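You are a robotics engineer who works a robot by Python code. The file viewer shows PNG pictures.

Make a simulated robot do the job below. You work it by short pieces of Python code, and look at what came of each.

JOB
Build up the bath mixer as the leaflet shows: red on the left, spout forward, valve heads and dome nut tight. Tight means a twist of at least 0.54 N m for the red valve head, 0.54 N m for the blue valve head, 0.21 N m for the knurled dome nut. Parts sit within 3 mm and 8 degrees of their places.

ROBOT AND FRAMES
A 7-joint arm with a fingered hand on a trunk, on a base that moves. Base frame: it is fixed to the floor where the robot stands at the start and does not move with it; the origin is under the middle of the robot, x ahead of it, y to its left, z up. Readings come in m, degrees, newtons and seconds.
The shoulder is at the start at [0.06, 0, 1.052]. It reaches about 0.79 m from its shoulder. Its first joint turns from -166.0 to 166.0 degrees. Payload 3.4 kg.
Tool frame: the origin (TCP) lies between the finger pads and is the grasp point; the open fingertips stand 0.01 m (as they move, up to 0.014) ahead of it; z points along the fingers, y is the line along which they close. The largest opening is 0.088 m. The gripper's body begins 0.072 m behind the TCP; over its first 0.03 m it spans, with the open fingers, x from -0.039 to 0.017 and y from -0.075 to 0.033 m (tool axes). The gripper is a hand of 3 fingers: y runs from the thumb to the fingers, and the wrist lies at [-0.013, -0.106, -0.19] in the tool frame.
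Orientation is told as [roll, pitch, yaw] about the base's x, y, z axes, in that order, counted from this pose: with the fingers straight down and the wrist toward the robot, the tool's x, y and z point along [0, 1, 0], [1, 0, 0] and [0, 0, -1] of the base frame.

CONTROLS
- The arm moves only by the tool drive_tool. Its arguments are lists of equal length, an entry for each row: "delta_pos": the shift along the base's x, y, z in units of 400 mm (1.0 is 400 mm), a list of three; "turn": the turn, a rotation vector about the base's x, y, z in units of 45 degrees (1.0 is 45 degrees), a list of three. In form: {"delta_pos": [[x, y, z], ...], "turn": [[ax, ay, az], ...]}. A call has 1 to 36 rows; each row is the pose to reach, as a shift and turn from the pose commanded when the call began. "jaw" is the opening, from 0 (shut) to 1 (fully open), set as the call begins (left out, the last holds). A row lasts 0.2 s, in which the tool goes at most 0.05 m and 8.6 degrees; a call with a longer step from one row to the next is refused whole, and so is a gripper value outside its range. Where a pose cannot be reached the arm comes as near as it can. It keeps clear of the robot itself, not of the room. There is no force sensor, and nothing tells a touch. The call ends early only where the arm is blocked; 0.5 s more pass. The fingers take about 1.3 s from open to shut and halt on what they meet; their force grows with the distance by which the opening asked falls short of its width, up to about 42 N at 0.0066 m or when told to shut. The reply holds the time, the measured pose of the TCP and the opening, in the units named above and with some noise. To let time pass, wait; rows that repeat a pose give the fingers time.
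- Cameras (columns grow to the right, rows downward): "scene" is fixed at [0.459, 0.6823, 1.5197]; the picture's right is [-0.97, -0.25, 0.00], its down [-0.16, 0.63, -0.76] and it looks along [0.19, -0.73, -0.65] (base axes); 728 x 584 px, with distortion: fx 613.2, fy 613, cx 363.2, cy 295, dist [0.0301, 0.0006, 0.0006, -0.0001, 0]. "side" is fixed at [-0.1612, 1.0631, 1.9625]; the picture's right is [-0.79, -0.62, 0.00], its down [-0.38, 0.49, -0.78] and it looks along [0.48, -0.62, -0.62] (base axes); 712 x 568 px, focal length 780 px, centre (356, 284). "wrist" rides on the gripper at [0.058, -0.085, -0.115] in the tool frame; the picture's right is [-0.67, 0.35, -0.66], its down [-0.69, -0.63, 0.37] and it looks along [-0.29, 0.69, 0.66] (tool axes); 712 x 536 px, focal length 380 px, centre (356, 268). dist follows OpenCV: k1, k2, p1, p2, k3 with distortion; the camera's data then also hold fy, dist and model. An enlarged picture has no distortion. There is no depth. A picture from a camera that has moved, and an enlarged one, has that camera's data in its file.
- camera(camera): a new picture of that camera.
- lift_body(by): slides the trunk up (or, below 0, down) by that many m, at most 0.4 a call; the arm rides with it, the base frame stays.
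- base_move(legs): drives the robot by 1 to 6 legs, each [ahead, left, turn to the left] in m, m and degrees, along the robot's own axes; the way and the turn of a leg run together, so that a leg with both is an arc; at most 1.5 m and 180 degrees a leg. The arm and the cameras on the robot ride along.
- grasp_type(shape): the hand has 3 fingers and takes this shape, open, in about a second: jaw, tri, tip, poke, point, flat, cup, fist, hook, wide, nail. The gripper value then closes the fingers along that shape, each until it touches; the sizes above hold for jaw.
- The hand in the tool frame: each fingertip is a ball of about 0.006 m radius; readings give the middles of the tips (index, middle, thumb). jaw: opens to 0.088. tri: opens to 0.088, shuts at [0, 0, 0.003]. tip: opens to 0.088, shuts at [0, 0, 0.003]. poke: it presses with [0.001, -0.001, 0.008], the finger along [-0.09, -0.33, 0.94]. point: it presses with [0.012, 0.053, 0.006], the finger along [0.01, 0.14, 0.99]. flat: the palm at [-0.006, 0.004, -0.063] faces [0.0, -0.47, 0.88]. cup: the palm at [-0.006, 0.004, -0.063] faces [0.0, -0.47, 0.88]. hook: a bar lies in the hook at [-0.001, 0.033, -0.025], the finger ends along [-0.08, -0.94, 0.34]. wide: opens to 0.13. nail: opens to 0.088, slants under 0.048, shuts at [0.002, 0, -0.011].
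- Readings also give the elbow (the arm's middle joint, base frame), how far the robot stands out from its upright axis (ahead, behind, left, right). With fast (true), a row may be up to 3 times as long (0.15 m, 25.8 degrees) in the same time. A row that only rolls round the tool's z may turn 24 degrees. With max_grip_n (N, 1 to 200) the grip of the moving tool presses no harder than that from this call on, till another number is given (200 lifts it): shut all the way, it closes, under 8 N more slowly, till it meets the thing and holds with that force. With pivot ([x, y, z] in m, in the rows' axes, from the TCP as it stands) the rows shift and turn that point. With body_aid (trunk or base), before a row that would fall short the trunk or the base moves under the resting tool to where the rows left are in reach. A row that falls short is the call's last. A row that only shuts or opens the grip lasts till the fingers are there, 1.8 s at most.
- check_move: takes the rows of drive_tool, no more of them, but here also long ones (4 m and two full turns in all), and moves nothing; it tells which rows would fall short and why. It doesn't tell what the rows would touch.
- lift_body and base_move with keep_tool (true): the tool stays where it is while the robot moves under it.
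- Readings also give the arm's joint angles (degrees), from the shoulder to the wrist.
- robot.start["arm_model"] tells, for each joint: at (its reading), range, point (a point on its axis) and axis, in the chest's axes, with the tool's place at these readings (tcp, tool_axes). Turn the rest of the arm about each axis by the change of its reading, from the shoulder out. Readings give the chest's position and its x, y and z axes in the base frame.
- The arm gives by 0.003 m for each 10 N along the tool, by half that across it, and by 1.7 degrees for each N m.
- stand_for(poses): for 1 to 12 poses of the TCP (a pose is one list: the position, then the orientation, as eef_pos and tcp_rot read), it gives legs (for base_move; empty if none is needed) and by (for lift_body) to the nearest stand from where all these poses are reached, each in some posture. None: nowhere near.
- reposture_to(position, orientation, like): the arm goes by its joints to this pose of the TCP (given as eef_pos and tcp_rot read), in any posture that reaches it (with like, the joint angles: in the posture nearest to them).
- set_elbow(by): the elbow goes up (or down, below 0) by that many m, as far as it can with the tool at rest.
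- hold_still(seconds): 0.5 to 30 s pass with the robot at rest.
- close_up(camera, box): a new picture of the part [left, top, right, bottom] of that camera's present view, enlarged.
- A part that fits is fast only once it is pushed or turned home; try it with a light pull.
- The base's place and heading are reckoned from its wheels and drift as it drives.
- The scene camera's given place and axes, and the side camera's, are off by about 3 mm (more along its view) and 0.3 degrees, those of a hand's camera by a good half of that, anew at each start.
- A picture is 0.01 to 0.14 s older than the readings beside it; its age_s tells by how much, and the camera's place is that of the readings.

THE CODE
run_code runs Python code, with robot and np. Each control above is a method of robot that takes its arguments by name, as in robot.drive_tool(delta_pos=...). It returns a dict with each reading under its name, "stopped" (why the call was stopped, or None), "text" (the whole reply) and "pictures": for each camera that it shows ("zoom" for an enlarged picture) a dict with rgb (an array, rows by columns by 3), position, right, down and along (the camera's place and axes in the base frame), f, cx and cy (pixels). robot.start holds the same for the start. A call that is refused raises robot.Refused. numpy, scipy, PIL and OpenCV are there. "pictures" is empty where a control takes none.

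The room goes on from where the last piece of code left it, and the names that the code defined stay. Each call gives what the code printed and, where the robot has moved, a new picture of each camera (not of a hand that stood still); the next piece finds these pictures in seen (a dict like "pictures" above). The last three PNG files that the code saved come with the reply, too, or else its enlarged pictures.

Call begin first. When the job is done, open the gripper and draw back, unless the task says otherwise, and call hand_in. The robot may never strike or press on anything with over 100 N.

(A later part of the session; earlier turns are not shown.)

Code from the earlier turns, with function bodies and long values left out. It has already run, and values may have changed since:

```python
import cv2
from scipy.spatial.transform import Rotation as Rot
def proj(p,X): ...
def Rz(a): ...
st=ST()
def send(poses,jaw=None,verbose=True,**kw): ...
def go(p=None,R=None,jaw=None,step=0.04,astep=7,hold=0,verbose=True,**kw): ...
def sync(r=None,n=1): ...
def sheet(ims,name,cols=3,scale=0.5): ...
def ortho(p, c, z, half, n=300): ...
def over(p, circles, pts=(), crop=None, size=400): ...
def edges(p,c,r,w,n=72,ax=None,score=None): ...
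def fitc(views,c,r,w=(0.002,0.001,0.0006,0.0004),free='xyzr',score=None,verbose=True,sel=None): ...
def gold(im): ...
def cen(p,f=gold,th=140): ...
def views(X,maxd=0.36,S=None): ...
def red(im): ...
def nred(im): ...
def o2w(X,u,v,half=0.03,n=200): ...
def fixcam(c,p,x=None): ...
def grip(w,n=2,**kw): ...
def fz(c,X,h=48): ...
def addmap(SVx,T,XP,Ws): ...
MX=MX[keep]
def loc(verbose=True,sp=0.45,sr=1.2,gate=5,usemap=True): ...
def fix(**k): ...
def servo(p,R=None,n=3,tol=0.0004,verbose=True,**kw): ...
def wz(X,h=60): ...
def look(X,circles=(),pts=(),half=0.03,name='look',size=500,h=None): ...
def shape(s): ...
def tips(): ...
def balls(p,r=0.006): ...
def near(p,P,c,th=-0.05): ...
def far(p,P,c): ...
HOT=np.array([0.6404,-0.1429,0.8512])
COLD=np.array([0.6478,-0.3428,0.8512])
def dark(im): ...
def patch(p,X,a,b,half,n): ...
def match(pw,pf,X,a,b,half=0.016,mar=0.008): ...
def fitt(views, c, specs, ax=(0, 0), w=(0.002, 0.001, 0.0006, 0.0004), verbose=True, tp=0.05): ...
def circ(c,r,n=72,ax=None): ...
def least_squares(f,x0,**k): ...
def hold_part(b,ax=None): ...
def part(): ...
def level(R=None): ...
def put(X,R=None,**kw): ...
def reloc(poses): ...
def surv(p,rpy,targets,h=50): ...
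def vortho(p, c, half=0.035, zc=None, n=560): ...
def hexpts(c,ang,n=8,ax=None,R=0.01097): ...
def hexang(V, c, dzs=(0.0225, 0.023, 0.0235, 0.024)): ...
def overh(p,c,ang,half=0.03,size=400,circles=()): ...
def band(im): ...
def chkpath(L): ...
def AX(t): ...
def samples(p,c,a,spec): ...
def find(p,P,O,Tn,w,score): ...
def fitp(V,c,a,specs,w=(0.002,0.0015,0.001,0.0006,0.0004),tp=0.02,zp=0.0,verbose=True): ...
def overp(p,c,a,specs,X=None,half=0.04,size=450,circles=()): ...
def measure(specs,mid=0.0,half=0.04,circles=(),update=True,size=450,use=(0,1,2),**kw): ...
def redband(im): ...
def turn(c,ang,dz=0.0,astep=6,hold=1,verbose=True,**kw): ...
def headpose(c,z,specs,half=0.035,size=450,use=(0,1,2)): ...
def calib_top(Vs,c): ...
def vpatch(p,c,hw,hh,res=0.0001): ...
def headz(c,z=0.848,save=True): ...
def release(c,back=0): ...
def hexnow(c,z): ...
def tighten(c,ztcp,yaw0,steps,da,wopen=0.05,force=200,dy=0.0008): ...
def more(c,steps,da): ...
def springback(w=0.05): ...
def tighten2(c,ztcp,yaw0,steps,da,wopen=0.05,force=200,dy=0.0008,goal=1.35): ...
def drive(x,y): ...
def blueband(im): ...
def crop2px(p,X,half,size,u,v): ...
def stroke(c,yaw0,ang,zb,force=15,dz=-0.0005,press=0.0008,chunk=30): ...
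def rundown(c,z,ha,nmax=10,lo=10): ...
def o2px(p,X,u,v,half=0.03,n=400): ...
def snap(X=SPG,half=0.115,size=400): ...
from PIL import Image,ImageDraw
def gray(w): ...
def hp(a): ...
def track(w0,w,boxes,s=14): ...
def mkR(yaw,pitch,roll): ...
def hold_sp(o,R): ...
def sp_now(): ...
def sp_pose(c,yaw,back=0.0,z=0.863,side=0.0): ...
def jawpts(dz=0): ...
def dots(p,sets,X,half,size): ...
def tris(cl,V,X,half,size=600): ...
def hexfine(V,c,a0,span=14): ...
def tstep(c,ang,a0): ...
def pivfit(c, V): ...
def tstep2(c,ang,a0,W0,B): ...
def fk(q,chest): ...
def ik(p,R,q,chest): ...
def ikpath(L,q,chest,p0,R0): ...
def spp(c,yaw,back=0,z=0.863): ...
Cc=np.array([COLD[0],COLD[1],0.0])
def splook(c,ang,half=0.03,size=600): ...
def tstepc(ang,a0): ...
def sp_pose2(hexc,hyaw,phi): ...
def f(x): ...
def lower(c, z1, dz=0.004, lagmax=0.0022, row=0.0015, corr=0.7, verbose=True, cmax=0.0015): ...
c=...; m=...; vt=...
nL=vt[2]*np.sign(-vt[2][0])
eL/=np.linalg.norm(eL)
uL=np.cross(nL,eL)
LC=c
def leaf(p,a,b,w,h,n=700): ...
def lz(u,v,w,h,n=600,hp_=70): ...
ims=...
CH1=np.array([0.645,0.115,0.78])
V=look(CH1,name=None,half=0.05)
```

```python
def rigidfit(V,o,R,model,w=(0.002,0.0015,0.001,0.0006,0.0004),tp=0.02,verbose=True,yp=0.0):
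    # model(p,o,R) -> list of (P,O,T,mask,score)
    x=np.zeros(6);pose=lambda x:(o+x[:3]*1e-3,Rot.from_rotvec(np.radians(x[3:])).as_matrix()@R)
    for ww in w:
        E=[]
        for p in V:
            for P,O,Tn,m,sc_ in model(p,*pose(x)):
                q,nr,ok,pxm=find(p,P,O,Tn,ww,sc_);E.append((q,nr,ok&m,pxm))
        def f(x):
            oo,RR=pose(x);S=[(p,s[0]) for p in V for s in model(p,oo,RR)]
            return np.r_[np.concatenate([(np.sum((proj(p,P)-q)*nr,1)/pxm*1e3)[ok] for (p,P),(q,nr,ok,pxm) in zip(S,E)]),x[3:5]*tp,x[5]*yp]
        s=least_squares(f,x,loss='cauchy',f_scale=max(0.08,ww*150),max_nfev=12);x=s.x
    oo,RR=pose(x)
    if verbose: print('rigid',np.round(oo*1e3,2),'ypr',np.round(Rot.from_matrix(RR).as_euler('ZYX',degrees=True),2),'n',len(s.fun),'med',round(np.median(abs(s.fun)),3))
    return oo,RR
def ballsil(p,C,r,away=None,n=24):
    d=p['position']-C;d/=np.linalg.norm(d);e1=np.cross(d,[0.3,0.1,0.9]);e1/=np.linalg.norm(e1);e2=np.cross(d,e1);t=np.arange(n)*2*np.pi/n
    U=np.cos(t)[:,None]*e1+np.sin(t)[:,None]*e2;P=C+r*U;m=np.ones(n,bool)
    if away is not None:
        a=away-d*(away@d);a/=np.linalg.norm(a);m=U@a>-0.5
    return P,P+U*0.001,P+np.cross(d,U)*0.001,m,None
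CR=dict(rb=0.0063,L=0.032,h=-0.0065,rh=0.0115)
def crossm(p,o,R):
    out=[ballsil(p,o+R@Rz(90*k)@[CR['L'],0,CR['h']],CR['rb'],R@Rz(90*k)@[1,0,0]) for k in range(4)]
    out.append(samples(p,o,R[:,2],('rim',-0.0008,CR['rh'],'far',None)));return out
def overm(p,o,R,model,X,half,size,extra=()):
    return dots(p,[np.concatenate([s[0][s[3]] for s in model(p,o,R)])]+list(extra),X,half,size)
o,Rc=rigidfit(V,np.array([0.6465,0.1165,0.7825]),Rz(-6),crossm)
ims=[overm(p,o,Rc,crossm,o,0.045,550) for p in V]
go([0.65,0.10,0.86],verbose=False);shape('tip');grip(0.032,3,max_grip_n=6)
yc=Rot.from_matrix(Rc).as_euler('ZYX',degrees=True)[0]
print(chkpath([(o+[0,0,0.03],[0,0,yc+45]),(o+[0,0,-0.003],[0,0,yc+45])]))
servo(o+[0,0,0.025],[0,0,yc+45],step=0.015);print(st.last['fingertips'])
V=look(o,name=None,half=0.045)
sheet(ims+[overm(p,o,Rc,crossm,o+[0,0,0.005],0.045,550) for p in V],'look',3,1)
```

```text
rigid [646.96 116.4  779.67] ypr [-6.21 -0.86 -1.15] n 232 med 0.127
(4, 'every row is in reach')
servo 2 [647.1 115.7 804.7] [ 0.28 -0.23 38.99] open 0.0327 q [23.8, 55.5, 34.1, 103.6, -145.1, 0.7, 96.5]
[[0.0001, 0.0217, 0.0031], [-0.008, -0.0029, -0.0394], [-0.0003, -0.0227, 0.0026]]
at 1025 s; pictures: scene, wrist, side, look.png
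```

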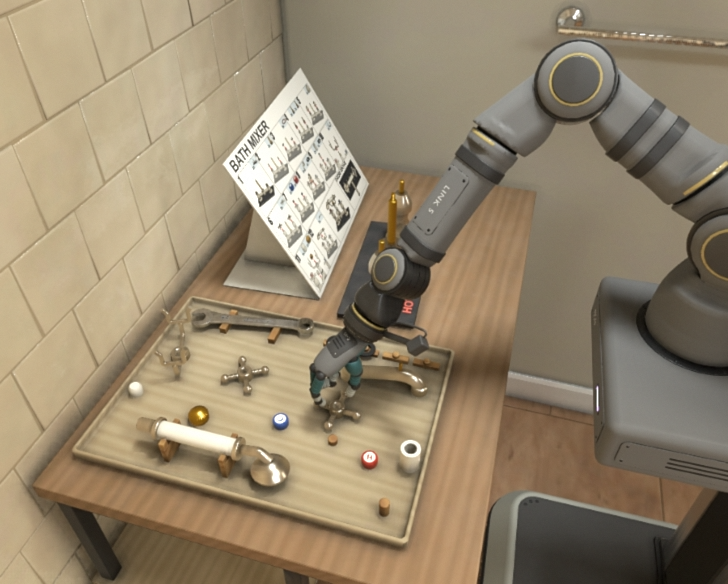

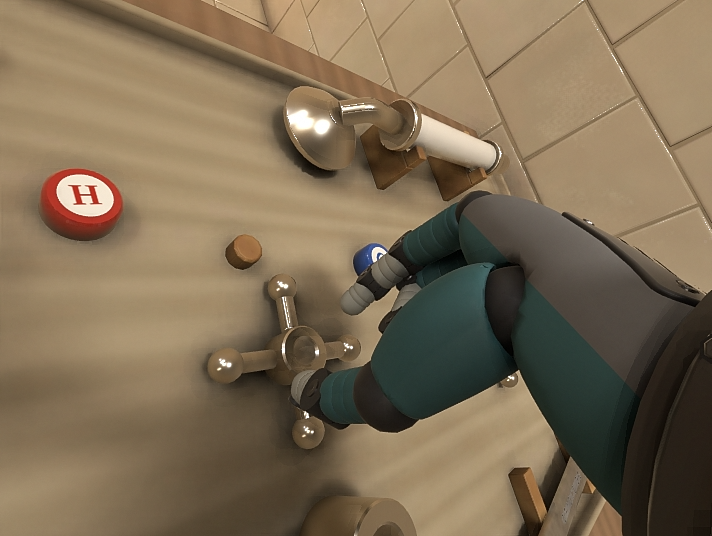

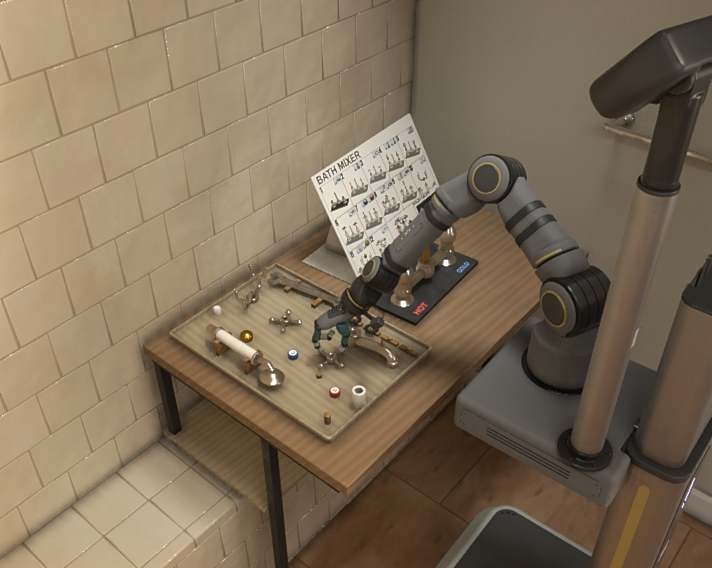

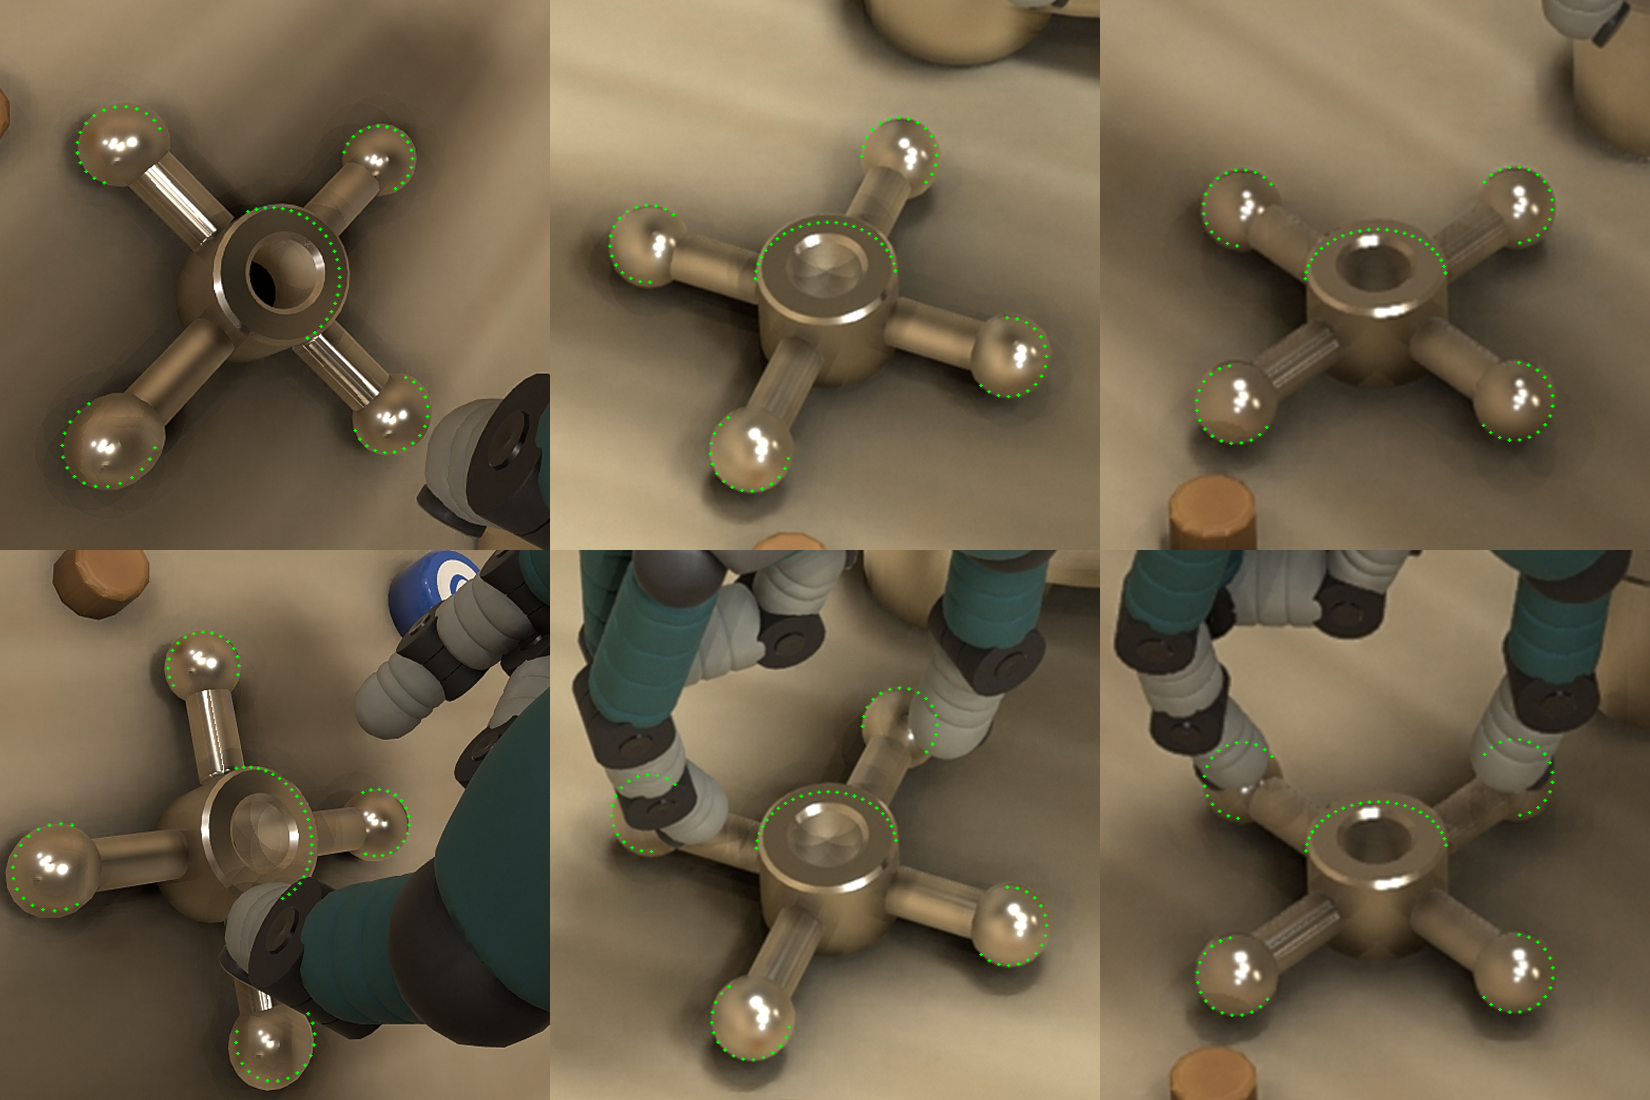

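```python
CR.update(h=-0.0085,rb=0.0065)
o,Rc=rigidfit(V[1:],o+[0,0,0.002],Rz(yc),crossm,tp=0.5)
oC=np.array([0.647,0.1164,0.7817])
go(st.p+[0,0,0.05],verbose=False)
q=st.last['joint angles'];r=robot.reposture_to(position=list(st.last['eef_pos']),orientation=list(st.last['tcp_rot']),like=[q[0],q[1],q[2],q[3],0,5,q[4]+q[6]]);sync(r);print(r['joint angles'])
send([(st.p,st.R)],verbose=False);fix(verbose=False)
servo(oC+[0,0,0.012],[0,0,yc+45],step=0.02)
servo(oC+[0,0,-0.002],[0,0,yc+45],step=0.004)
r=grip(0.0,4,max_grip_n=5);print(r['opening'],r['fingertips'])
r=grip(0.0,3,max_grip_n=10);print(r['opening'],r['fingertips'])
loc()
def hold_rb(o,R): st.so=st.mR.T@(np.array(o)-st.mp);st.sR=st.mR.T@R;hold_part(o,R[:,2])
def meas_rb(model,half=0.045,size=550,mid=0.0,extra=(),update=True,use=(0,1,2),**kw):
    o,R=sp_now();X=o+mid*R[:,2];V=look(X,name=None,half=half);o,R=rigidfit([V[i] for i in use],o,R,model,**kw)
    if update: hold_rb(o,R)
    st.ims=[overm(p,o,R,model,X,half,size,extra) for p in V];sheet(st.ims,'look',3,1);return o,R
def put_rb(X,Rs,**kw):
    R=Rs@st.sR.T;servo(np.array(X)-R@st.so,R,**kw)
hold_rb(oC,Rz(yc))
go(st.p+[0,0,0.025],step=0.006,hold=1);loc()
o,Rc=meas_rb(crossm,w=(0.003,0.002,0.001,0.0006,0.0004))
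```

```text
rigid [646.44 116.9  782.55] ypr [-6.18 -0.59 -0.91] n 175 med 0.11
[25.9, 46.7, 36.7, 107.0, -3.5, 4.0, -41.1]
servo 0 [647.1 116.6 793.8] [ 0.04  0.03 38.88] open 0.0327 q [22.1, 56.7, 32.3, 102.8, -5.8, -1.5, -42.4]
servo 2 [647.1 116.1 779.2] [ 0.01  0.1  38.9 ] open 0.0327 q [21.8, 59.3, 31.8, 101.5, -6.6, -2.5, -42.9]
0.021 [[0.0001, 0.0162, 0.0028], [-0.0069, -0.0033, -0.0457], [-0.0001, -0.0157, 0.0025]]
0.0187 [[0.0004, 0.0168, 0.0033], [-0.0071, -0.0019, -0.0486], [-0.0004, -0.015, 0.004]]
loc n 0 corr [0. 0. 0.] p [647.7 116.2 779.1] rpy [ 0.02  0.1  38.9 ] err [ 0.6  0.1 -0.1]
t=1037.0 pos=[0.649  0.1154 0.8043] rot=[ 0.   0.1 38.4] open=0.0198 stop=None q=[22.2, 54.7, 32.5, 103.7, -5.4, -0.8, -41.5]
loc n 6 corr [0. 0. 0.] p [648.1 115.1 804.7] rpy [-0.    0.1  38.47] err [ 1.1 -1.1  0.5]
rigid [648.45 117.05 806.53] ypr [-4.7  -0.7  -1.69] n 246 med 0.165
at 1037 s; pictures: scene, wrist, side, look.png
```

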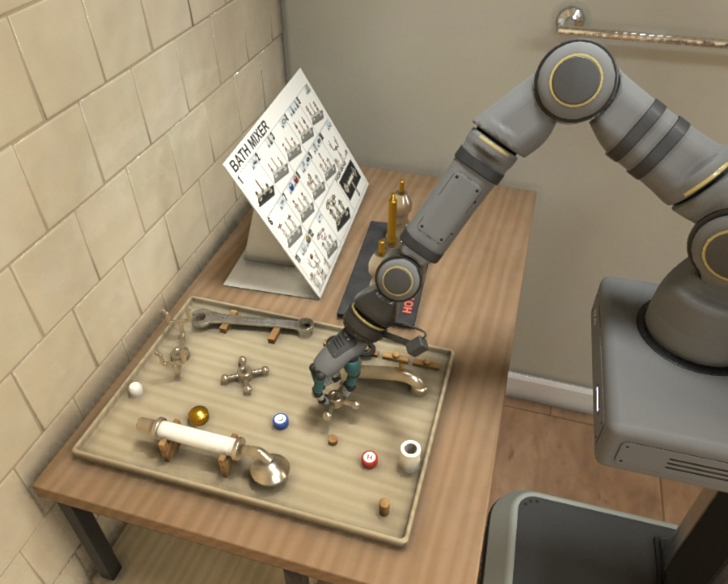

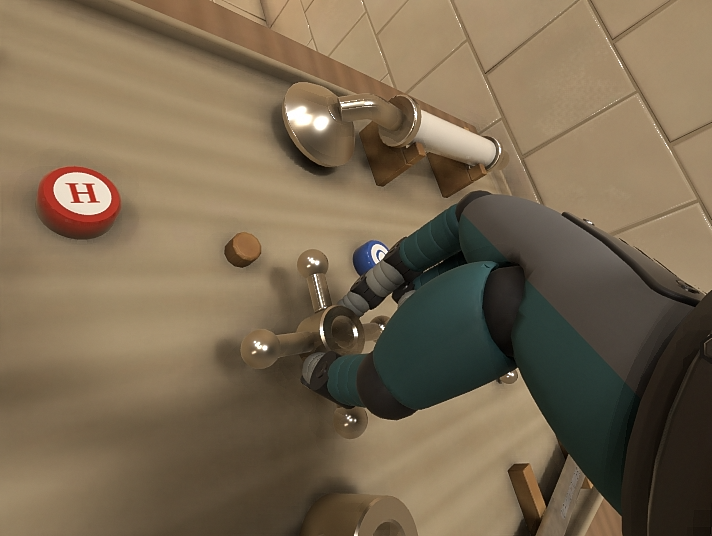

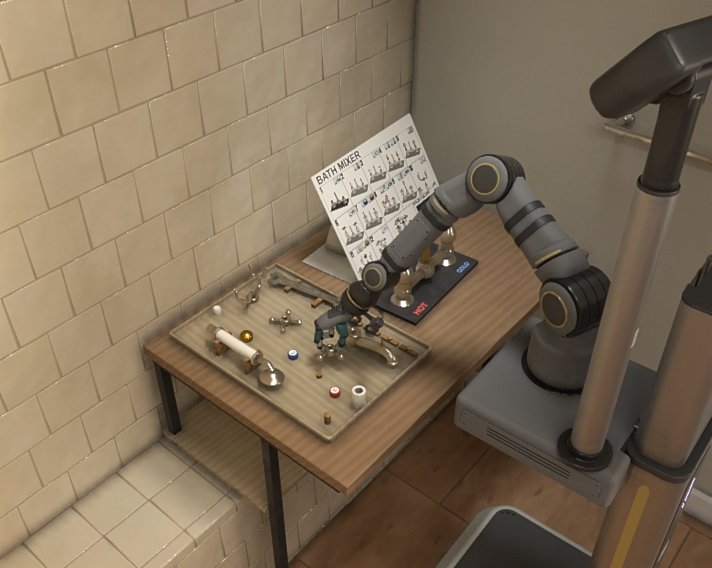

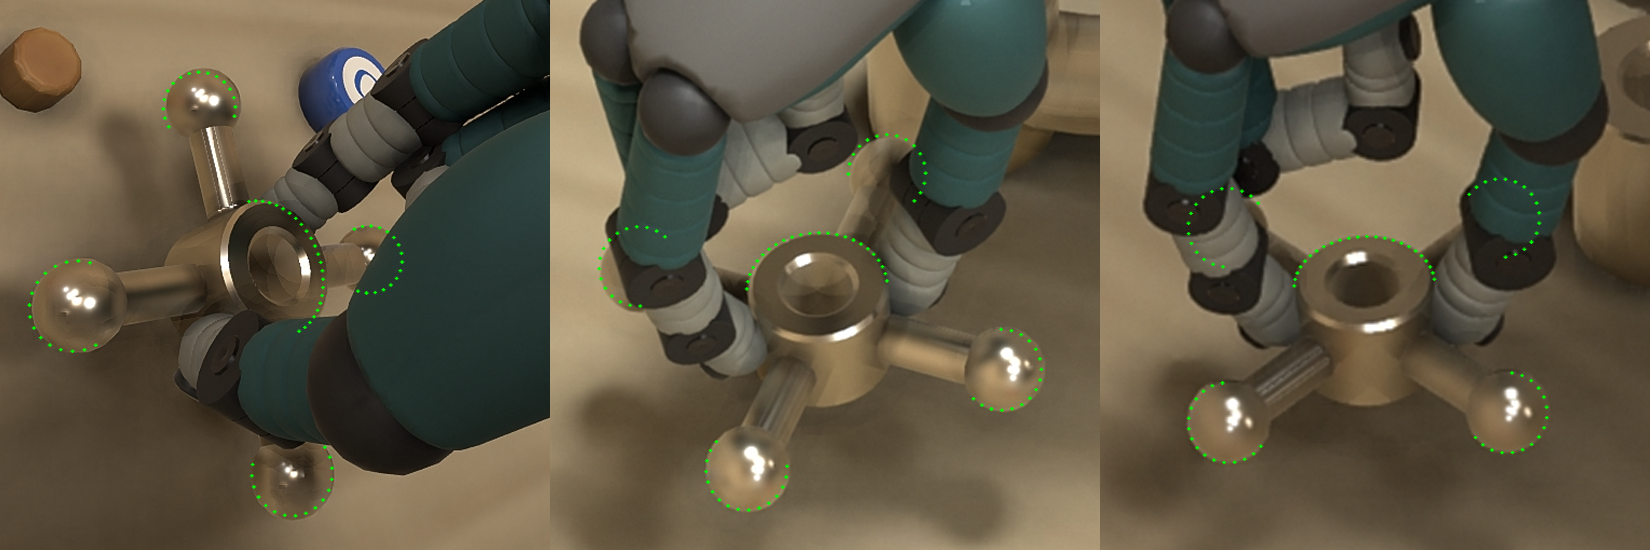

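```python
MA=2.1
Rt=Rz(MA)@st.sR.T
print(chkpath([([0.648,0.05,0.975],Rt),([0.648,-0.343,0.975],Rt),([0.648,-0.343,0.895],Rt)]))
go([0.648,0.08,0.975],Rt,step=0.03,verbose=False)
go([0.648,-0.343,0.975],Rt,step=0.03)
put_rb([COLD[0],COLD[1],0.931],Rz(MA),step=0.012)
o,Rc=meas_rb(crossm,mid=-0.01,extra=[circ(Cc+[0,0,0.907],0.005,24)])
```

```text
(7, 'would fall short: row 6, 7 (row 6: the arm is stretched; short by 0.028 m and 0.0 degrees; no clear posture reaches the last pose from here; it does with the base 0.1 m ahead and 0.0 to the left; it does with the tool turned by [-21.0, -21.0, 0.0] degrees about the base axes; with body_aid the robot looks for a place from which the rows are in reach)')
t=1042.3 pos=[ 0.6477 -0.3158  0.9755] rot=[ 1.6 -0.3 44.9] open=0.019 stop=None q=[52.2, 76.7, 45.2, 18.8, -6.4, 87.7, -84.5]
servo 2 [ 645.5 -321.4  929. ] [ 1.55 -0.22 44.91] open 0.019 q [50.2, 83.5, 43.6, 12.7, -6.0, 87.0, -88.0]
rigid [ 645.41 -319.64  932.53] ypr [ 0.1   0.12 -0.07] n 252 med 0.137
at 1046 s; pictures: scene, wrist, side, look.png
```

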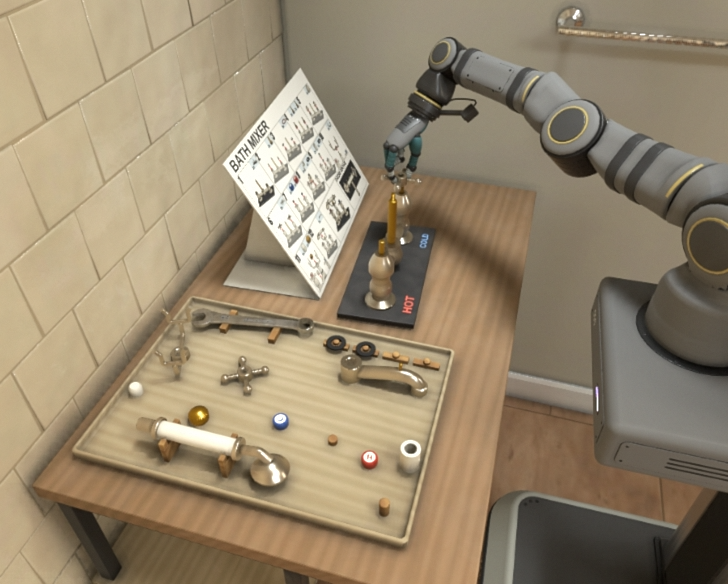

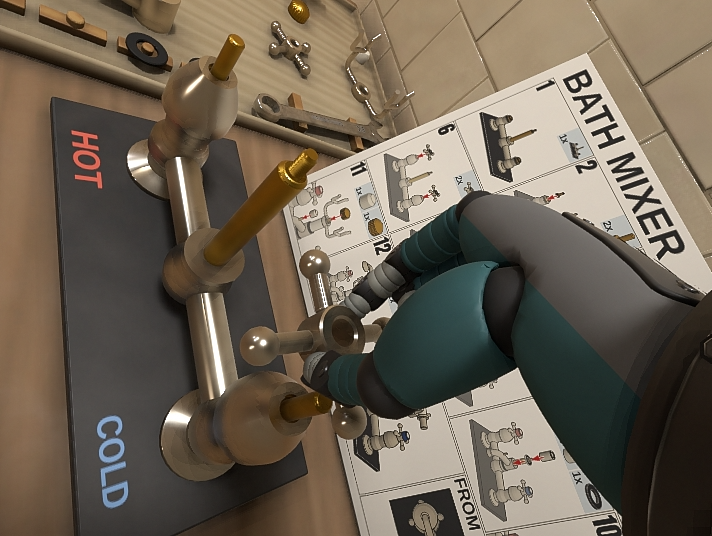

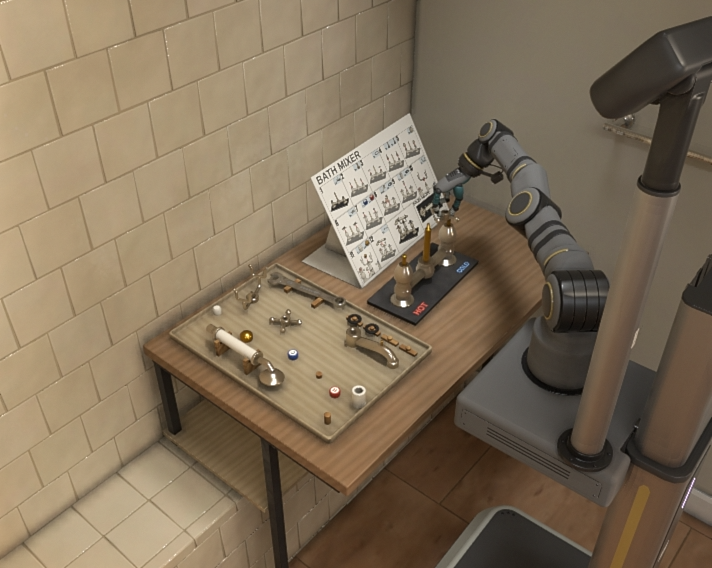

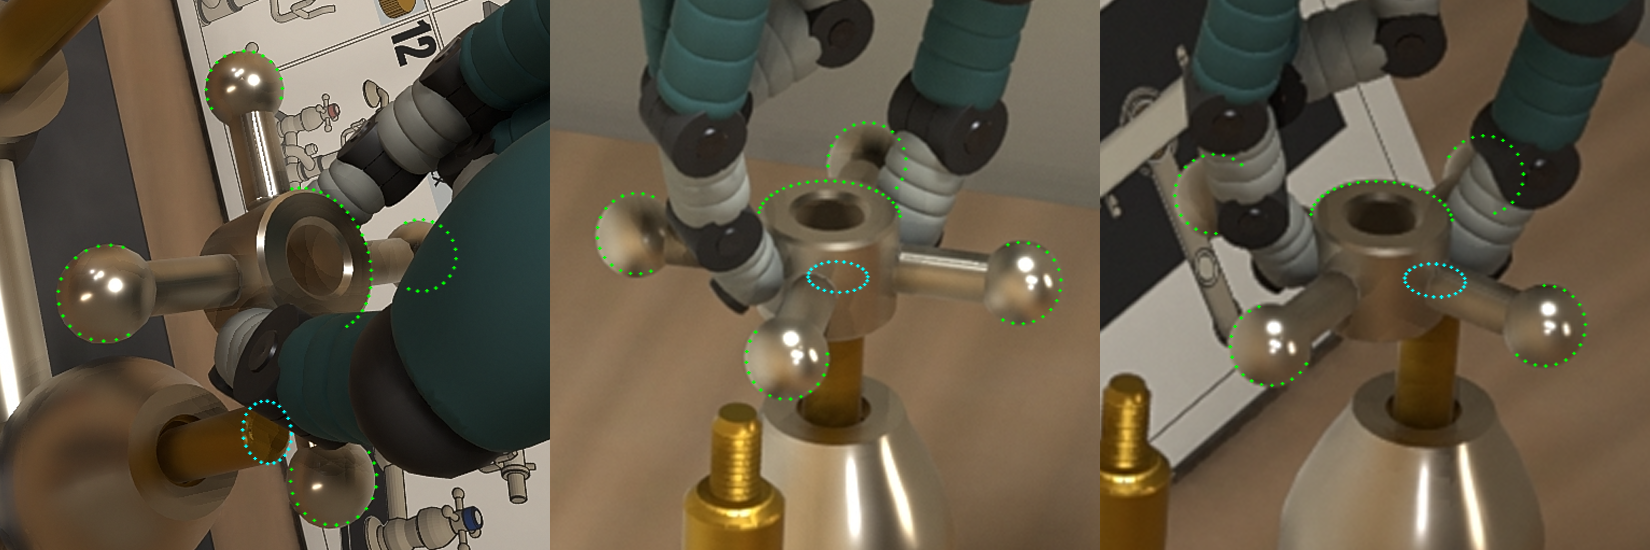

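```python
def need(L):
    n,t=chkpath(L)
    if not t.startswith('every'): raise RuntimeError(t)
Rt=Rz(MA-90)@st.sR.T
need([([0.645,-0.315,0.955],st.R),([0.645,-0.32,0.955],Rt),([0.648,-0.343,0.95],Rt),([0.648,-0.343,0.895],Rt)])
go([0.645,-0.315,0.955],step=0.01,verbose=False);go([0.645,-0.32,0.955],Rt,verbose=False,hold=1);fix()
put_rb([COLD[0],COLD[1],0.931],Rz(MA-90),step=0.008)
o,Rc=meas_rb(crossm,mid=-0.01,extra=[circ(Cc+[0,0,0.907],0.005,24)])
```

```text
loc n 187 corr [-1.   0.5  1.2] p [ 643.6 -320.4  955.8] rpy [  1.49  -0.76 -43.03] err [-1.4 -0.4  0.8]
servo 2 [ 646.3 -342.3  927.6] [  1.29   0.11 -42.92] open 0.019 q [34.0, 42.4, -3.9, 83.6, -1.2, 17.2, 8.2]
rigid [ 648.09 -341.87  930.69] ypr [-87.66   0.25   0.14] n 244 med 0.131
at 1053 s; pictures: scene, wrist, side, look.png
```

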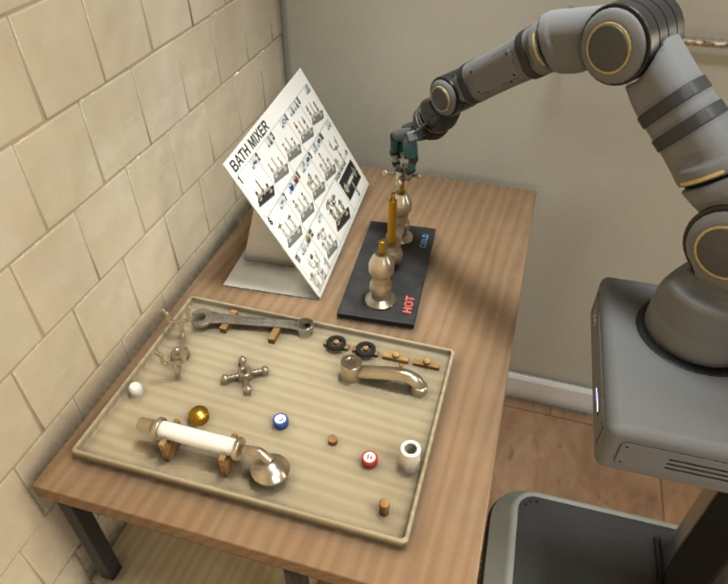

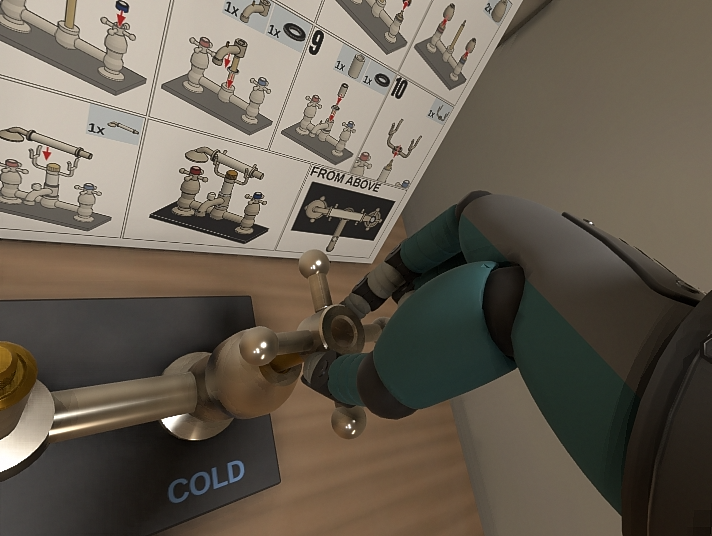

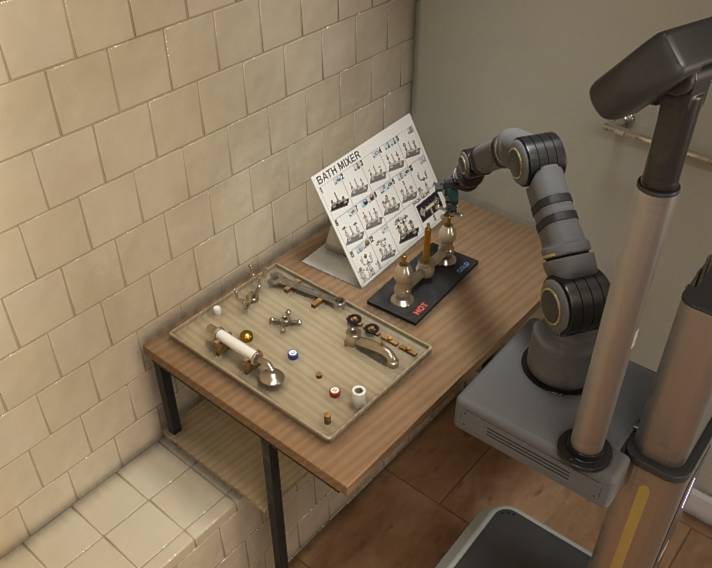

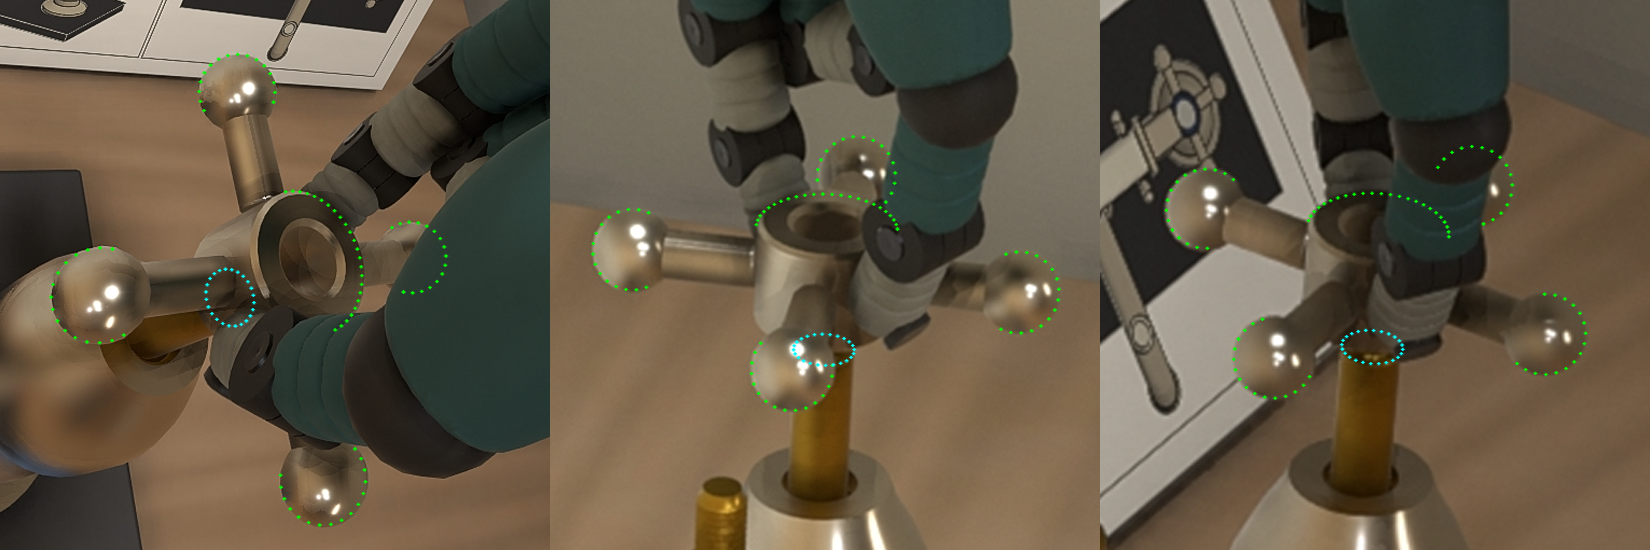

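```python
def stemfit(c,z0=0.886,z1=0.903,r=0.005):
    X=np.array([c[0],c[1],(z0+z1)/2]);Vv=[fz('scene',X,48),fz('side',X,48)]
    return fitp(Vv,np.array([c[0],c[1],z0]),np.array([0,0,1.]),[('cyl',0,z1-z0,r,gold)],w=(0.0015,0.001,0.0006,0.0004),tp=3,zp=3)[0]
sc_,sh_=stemfit(COLD),stemfit(HOT)
CS=(np.array(COLD[:2])+sc_[:2])/2;HS=(np.array(HOT[:2])+sh_[:2])/2;print(CS,HS)
put_rb([CS[0],CS[1],0.928],Rz(MA-90),step=0.003)
ok=lower(CS,0.905,dz=0.003,lagmax=0.0016)
o,Rc=meas_rb(crossm,mid=-0.01,extra=[circ(Cc+[0,0,0.907],0.005,24)],update=False)
```

```text
fitp [ 647.97 -342.25  886.      0.      0.  ] n 40 med 0.041
fitp [ 641.03 -144.49  886.     -0.     -0.  ] n 43 med 0.06
[ 0.6479 -0.3425] [ 0.6407 -0.1437]
servo 2 [ 645.7 -342.5  924.5] [  1.29   0.1  -42.96] open 0.019 q [34.1, 42.6, -3.9, 83.8, -1.2, 16.8, 8.1]
z cmd 924.6 err [ 0.2 -0.8  0.5] 0.019
z cmd 921.6 err [-0.3 -0.1  0.1] 0.019
z cmd 918.6 err [ 0.7 -0.1  0.1] 0.019
z cmd 915.6 err [-0.5  0.2  0.7] 0.0195
z cmd 912.6 err [0.3 0.1 0.2] 0.0195
z cmd 909.6 err [-0.2 -0.2  0.3] 0.0195
z cmd 906.6 err [ 0.3 -0.1  0.6] 0.0195
z cmd 905.0 err [ 0.  -0.3  0.3] 0.0195
rigid [ 648.04 -342.69  905.61] ypr [-87.28   0.11  -1.  ] n 247 med 0.157
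at 1063 s; pictures: scene, wrist, side, look.png
```

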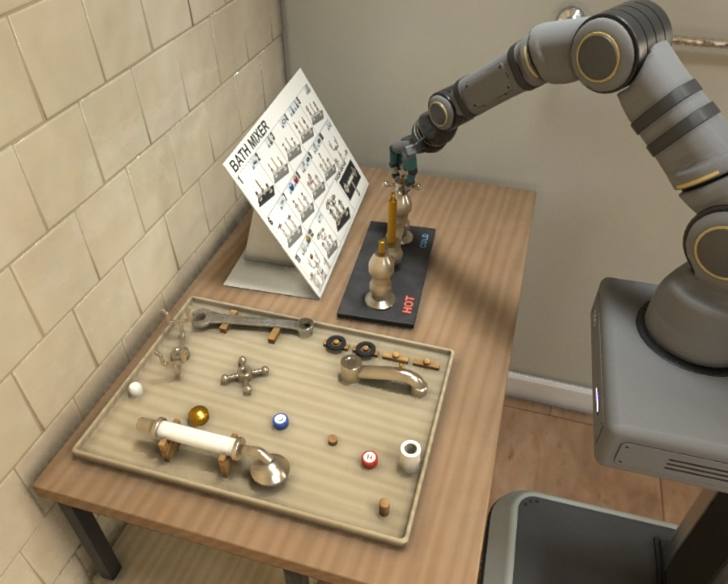

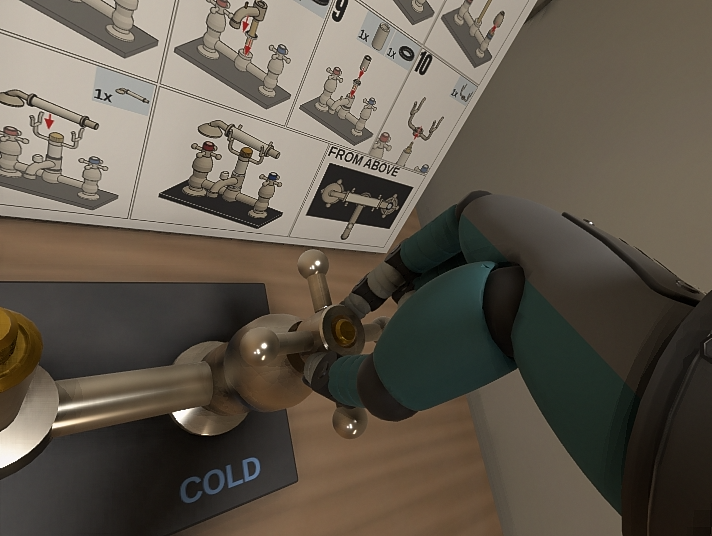

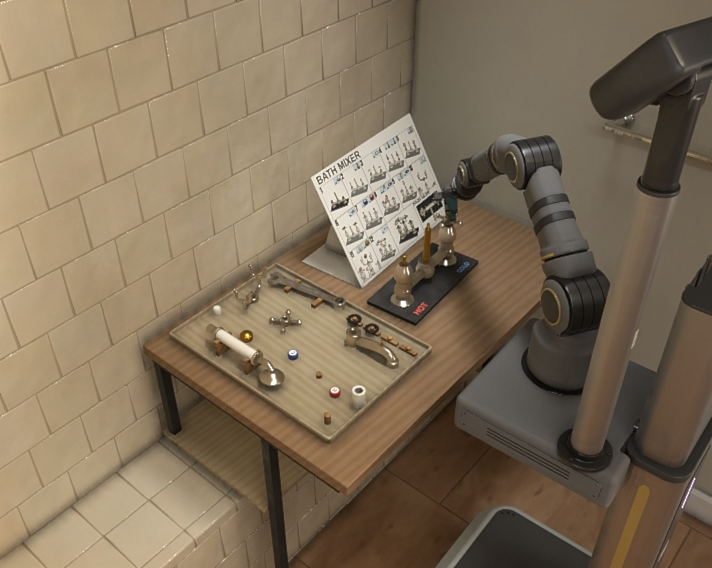

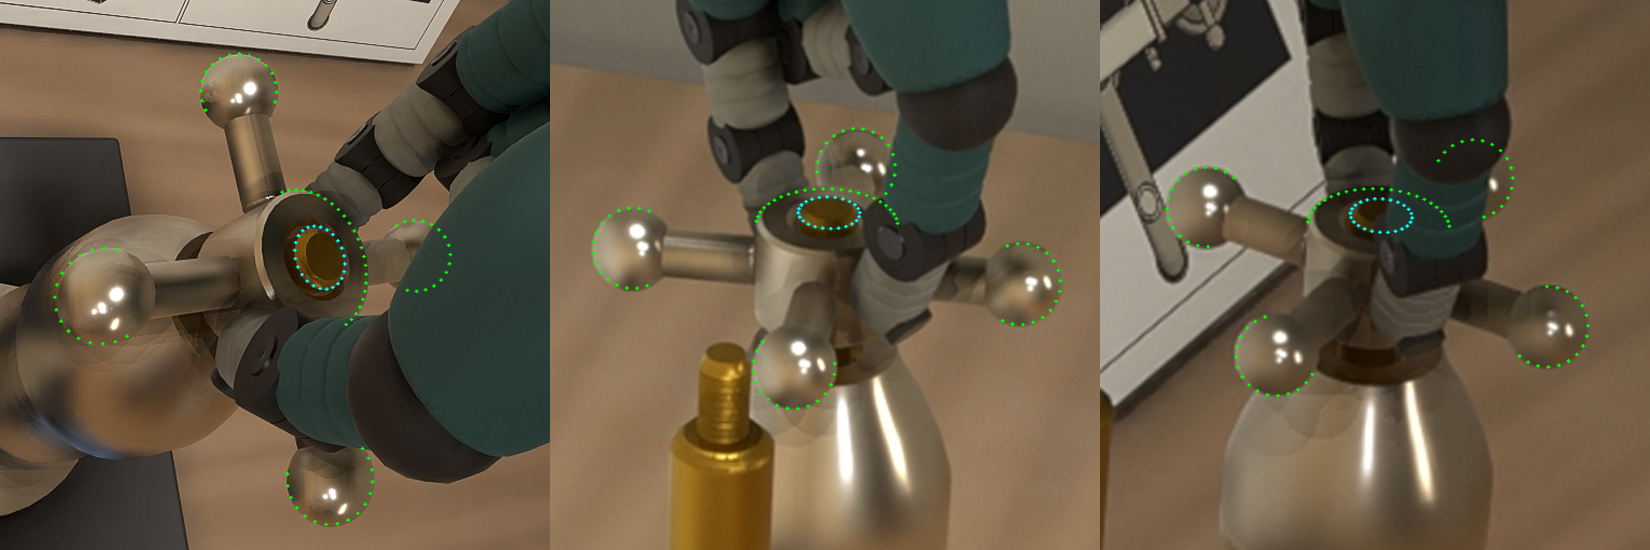

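```python
ok=lower(CS,0.895,dz=0.0015,lagmax=0.0014)
o,Rc=meas_rb(crossm,mid=-0.01,update=False);ims=list(st.ims)
grip(0.031,3,max_grip_n=6)
go(st.p+[0,0,0.05],step=0.008,hold=1);loc()
V=look(o-[0,0,0.01],name=None,half=0.045);o,Rc=rigidfit(V,o,Rc,crossm)
sheet(ims+[overm(p,o,Rc,crossm,o-[0,0,0.01],0.045,550) for p in V],'look',3,1)
```

```text
z cmd 903.5 err [ 0.2 -1.1  0.1] 0.0193
z cmd 902.0 err [ 0.  -0.2  0.1] 0.0191
z cmd 900.5 err [-0.1 -0.5  0.2] 0.0191
z cmd 899.0 err [-0.3  0.3  0.4] 0.0191
z cmd 897.5 err [0.  0.2 1.5] 0.019
rigid [ 647.72 -341.65  899.7 ] ypr [-88.49  -0.39   0.49] n 237 med 0.145
t=1069.9 pos=[ 0.6476 -0.343   0.9462] rot=[  0.9   0.3 -43. ] open=0.0317 stop=None q=[33.5, 40.5, -4.5, 83.0, -1.3, 20.0, 8.1]
loc n 147 corr [-0.9  0.4  0.1] p [ 646.  -342.6  945.6] rpy [  0.89   0.38 -42.93] err [-0.2 -0.7  1.2]
rigid [ 647.77 -341.79  899.62] ypr [-88.48  -0.53   0.65] n 265 med 0.145
at 1070 s; pictures: scene, wrist, side, look.png
```

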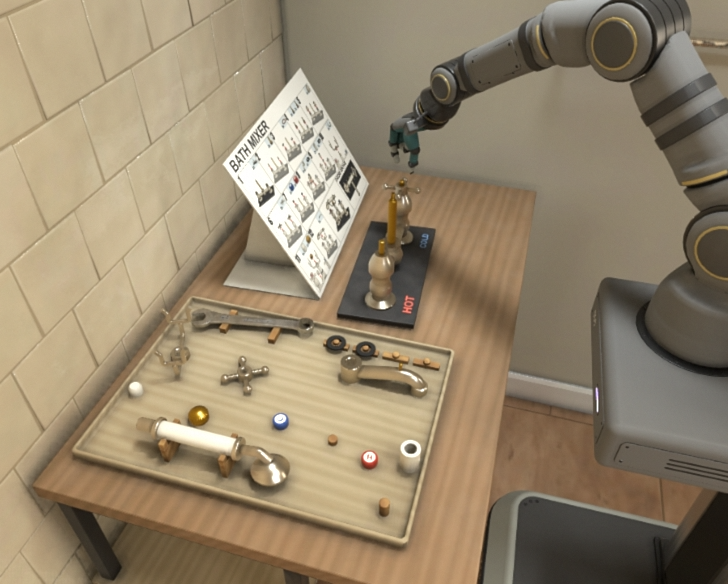

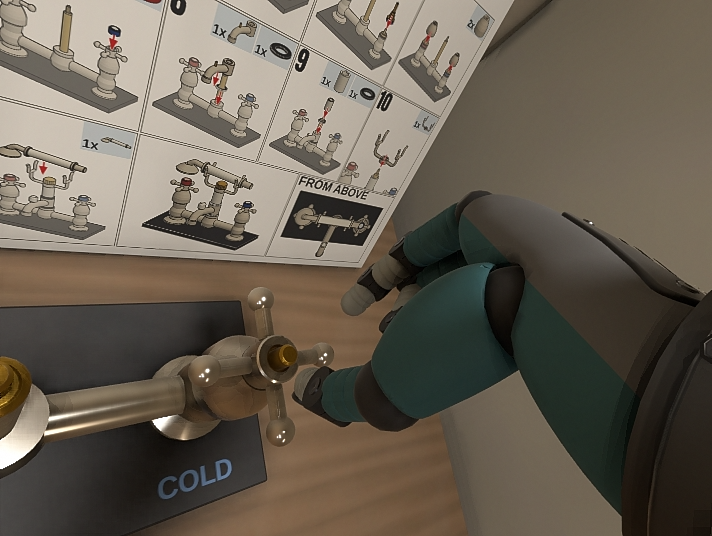

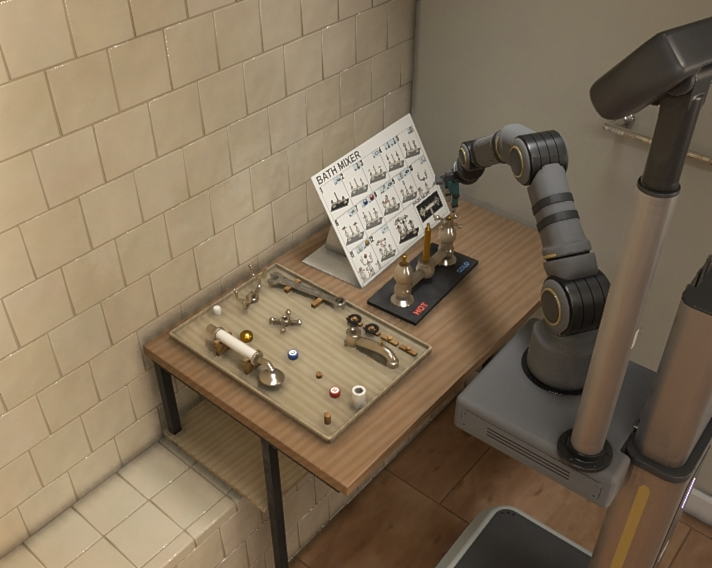

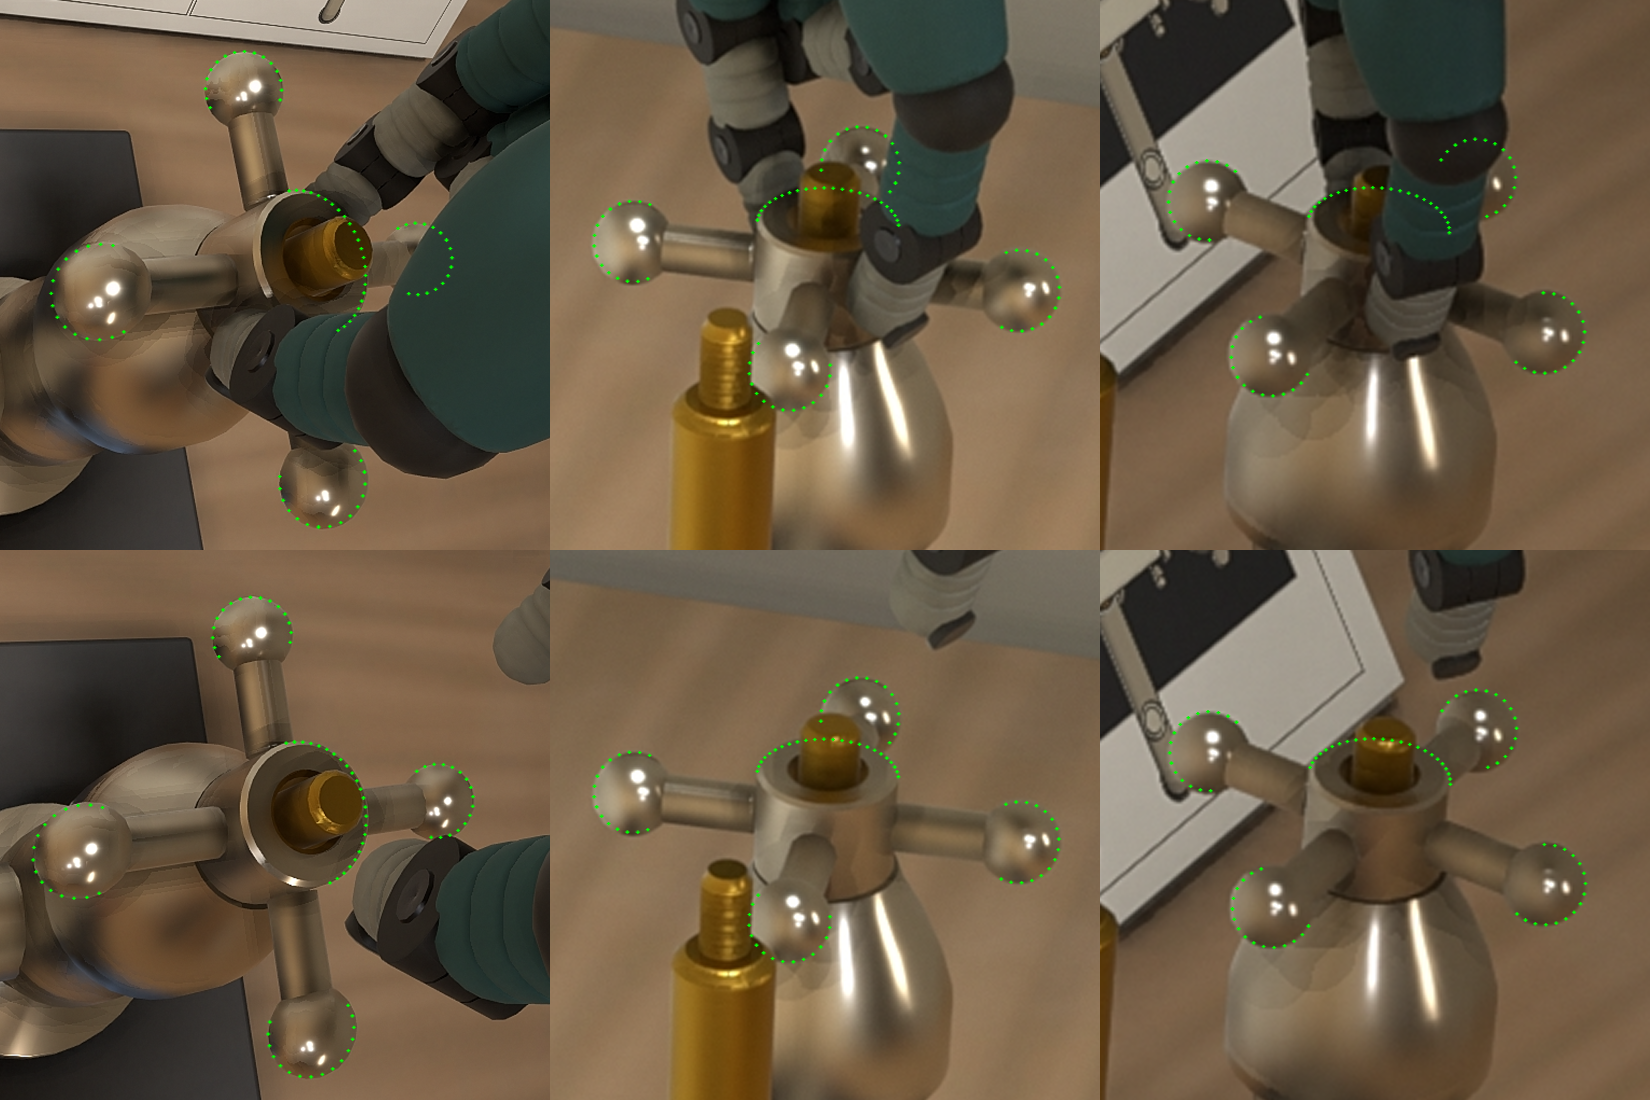

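```python
go([0.62,-0.30,0.99],[0,0,-20],verbose=False)
go([0.58,-0.15,1.0],[0,0,0],verbose=False)
drive(0.205,0.0)
reloc([([0.64,-0.2,1.01],[0,0,-10]),([0.66,-0.12,1.01],[0,0,-10])])
CH2=np.array([0.81,0.08,0.7817])
need([([0.80,0.07,0.87],[0,0,0])])
go([0.72,0.05,0.95],[0,0,0],verbose=False)
servo([0.80,0.06,0.86],[0,0,0],step=0.03)
V=look(CH2,name=None,half=0.05)
sheet([ortho(p,CH2,0.7732,0.05,500) for p in V],'look',3,1)
```

```text
t=1075.1 pos=[ 0.6637 -0.1465  1.0022] rot=[-0.5 -0.2 -0.1] open=0.0317 stop=None q=[73.1, 11.7, 47.7, 120.0, 23.3, 20.3, -48.4] [0.2036, 0.001, -0.2]
loc n 220 corr [-0.8 -0.5 -0.3] p [ 641.1 -202.  1008.6] rpy [ 0.19 -0.05 -9.88] err [ 1.1 -2.  -1.4]
loc n 118 corr [-0.2  0.1  0.6] p [ 659.8 -121.  1009.6] rpy [ 0.01  0.03 -9.88] err [-0.2 -1.  -0.4]
[[ 0.1233  0.0034  0.0295]
 [ 0.1403  0.0762 -0.0476]]
[[-1.6542 -0.9621 -0.0507]
 [-1.1155 -0.2543  0.8947]]
loc n 120 corr [0.1 0.4 0.3] p [ 659.6 -120.9 1009.3] rpy [-0.02 -0.03 -9.88] err [-0.4 -0.9 -0.7]
servo 2 [799.8  61.1 860. ] [ 0.12  0.02 -0.09] open 0.0318 q [-7.3, 44.4, -1.2, 95.3, -40.5, 4.7, 46.1]
at 1082 s; pictures: scene, wrist, side, look.png
```

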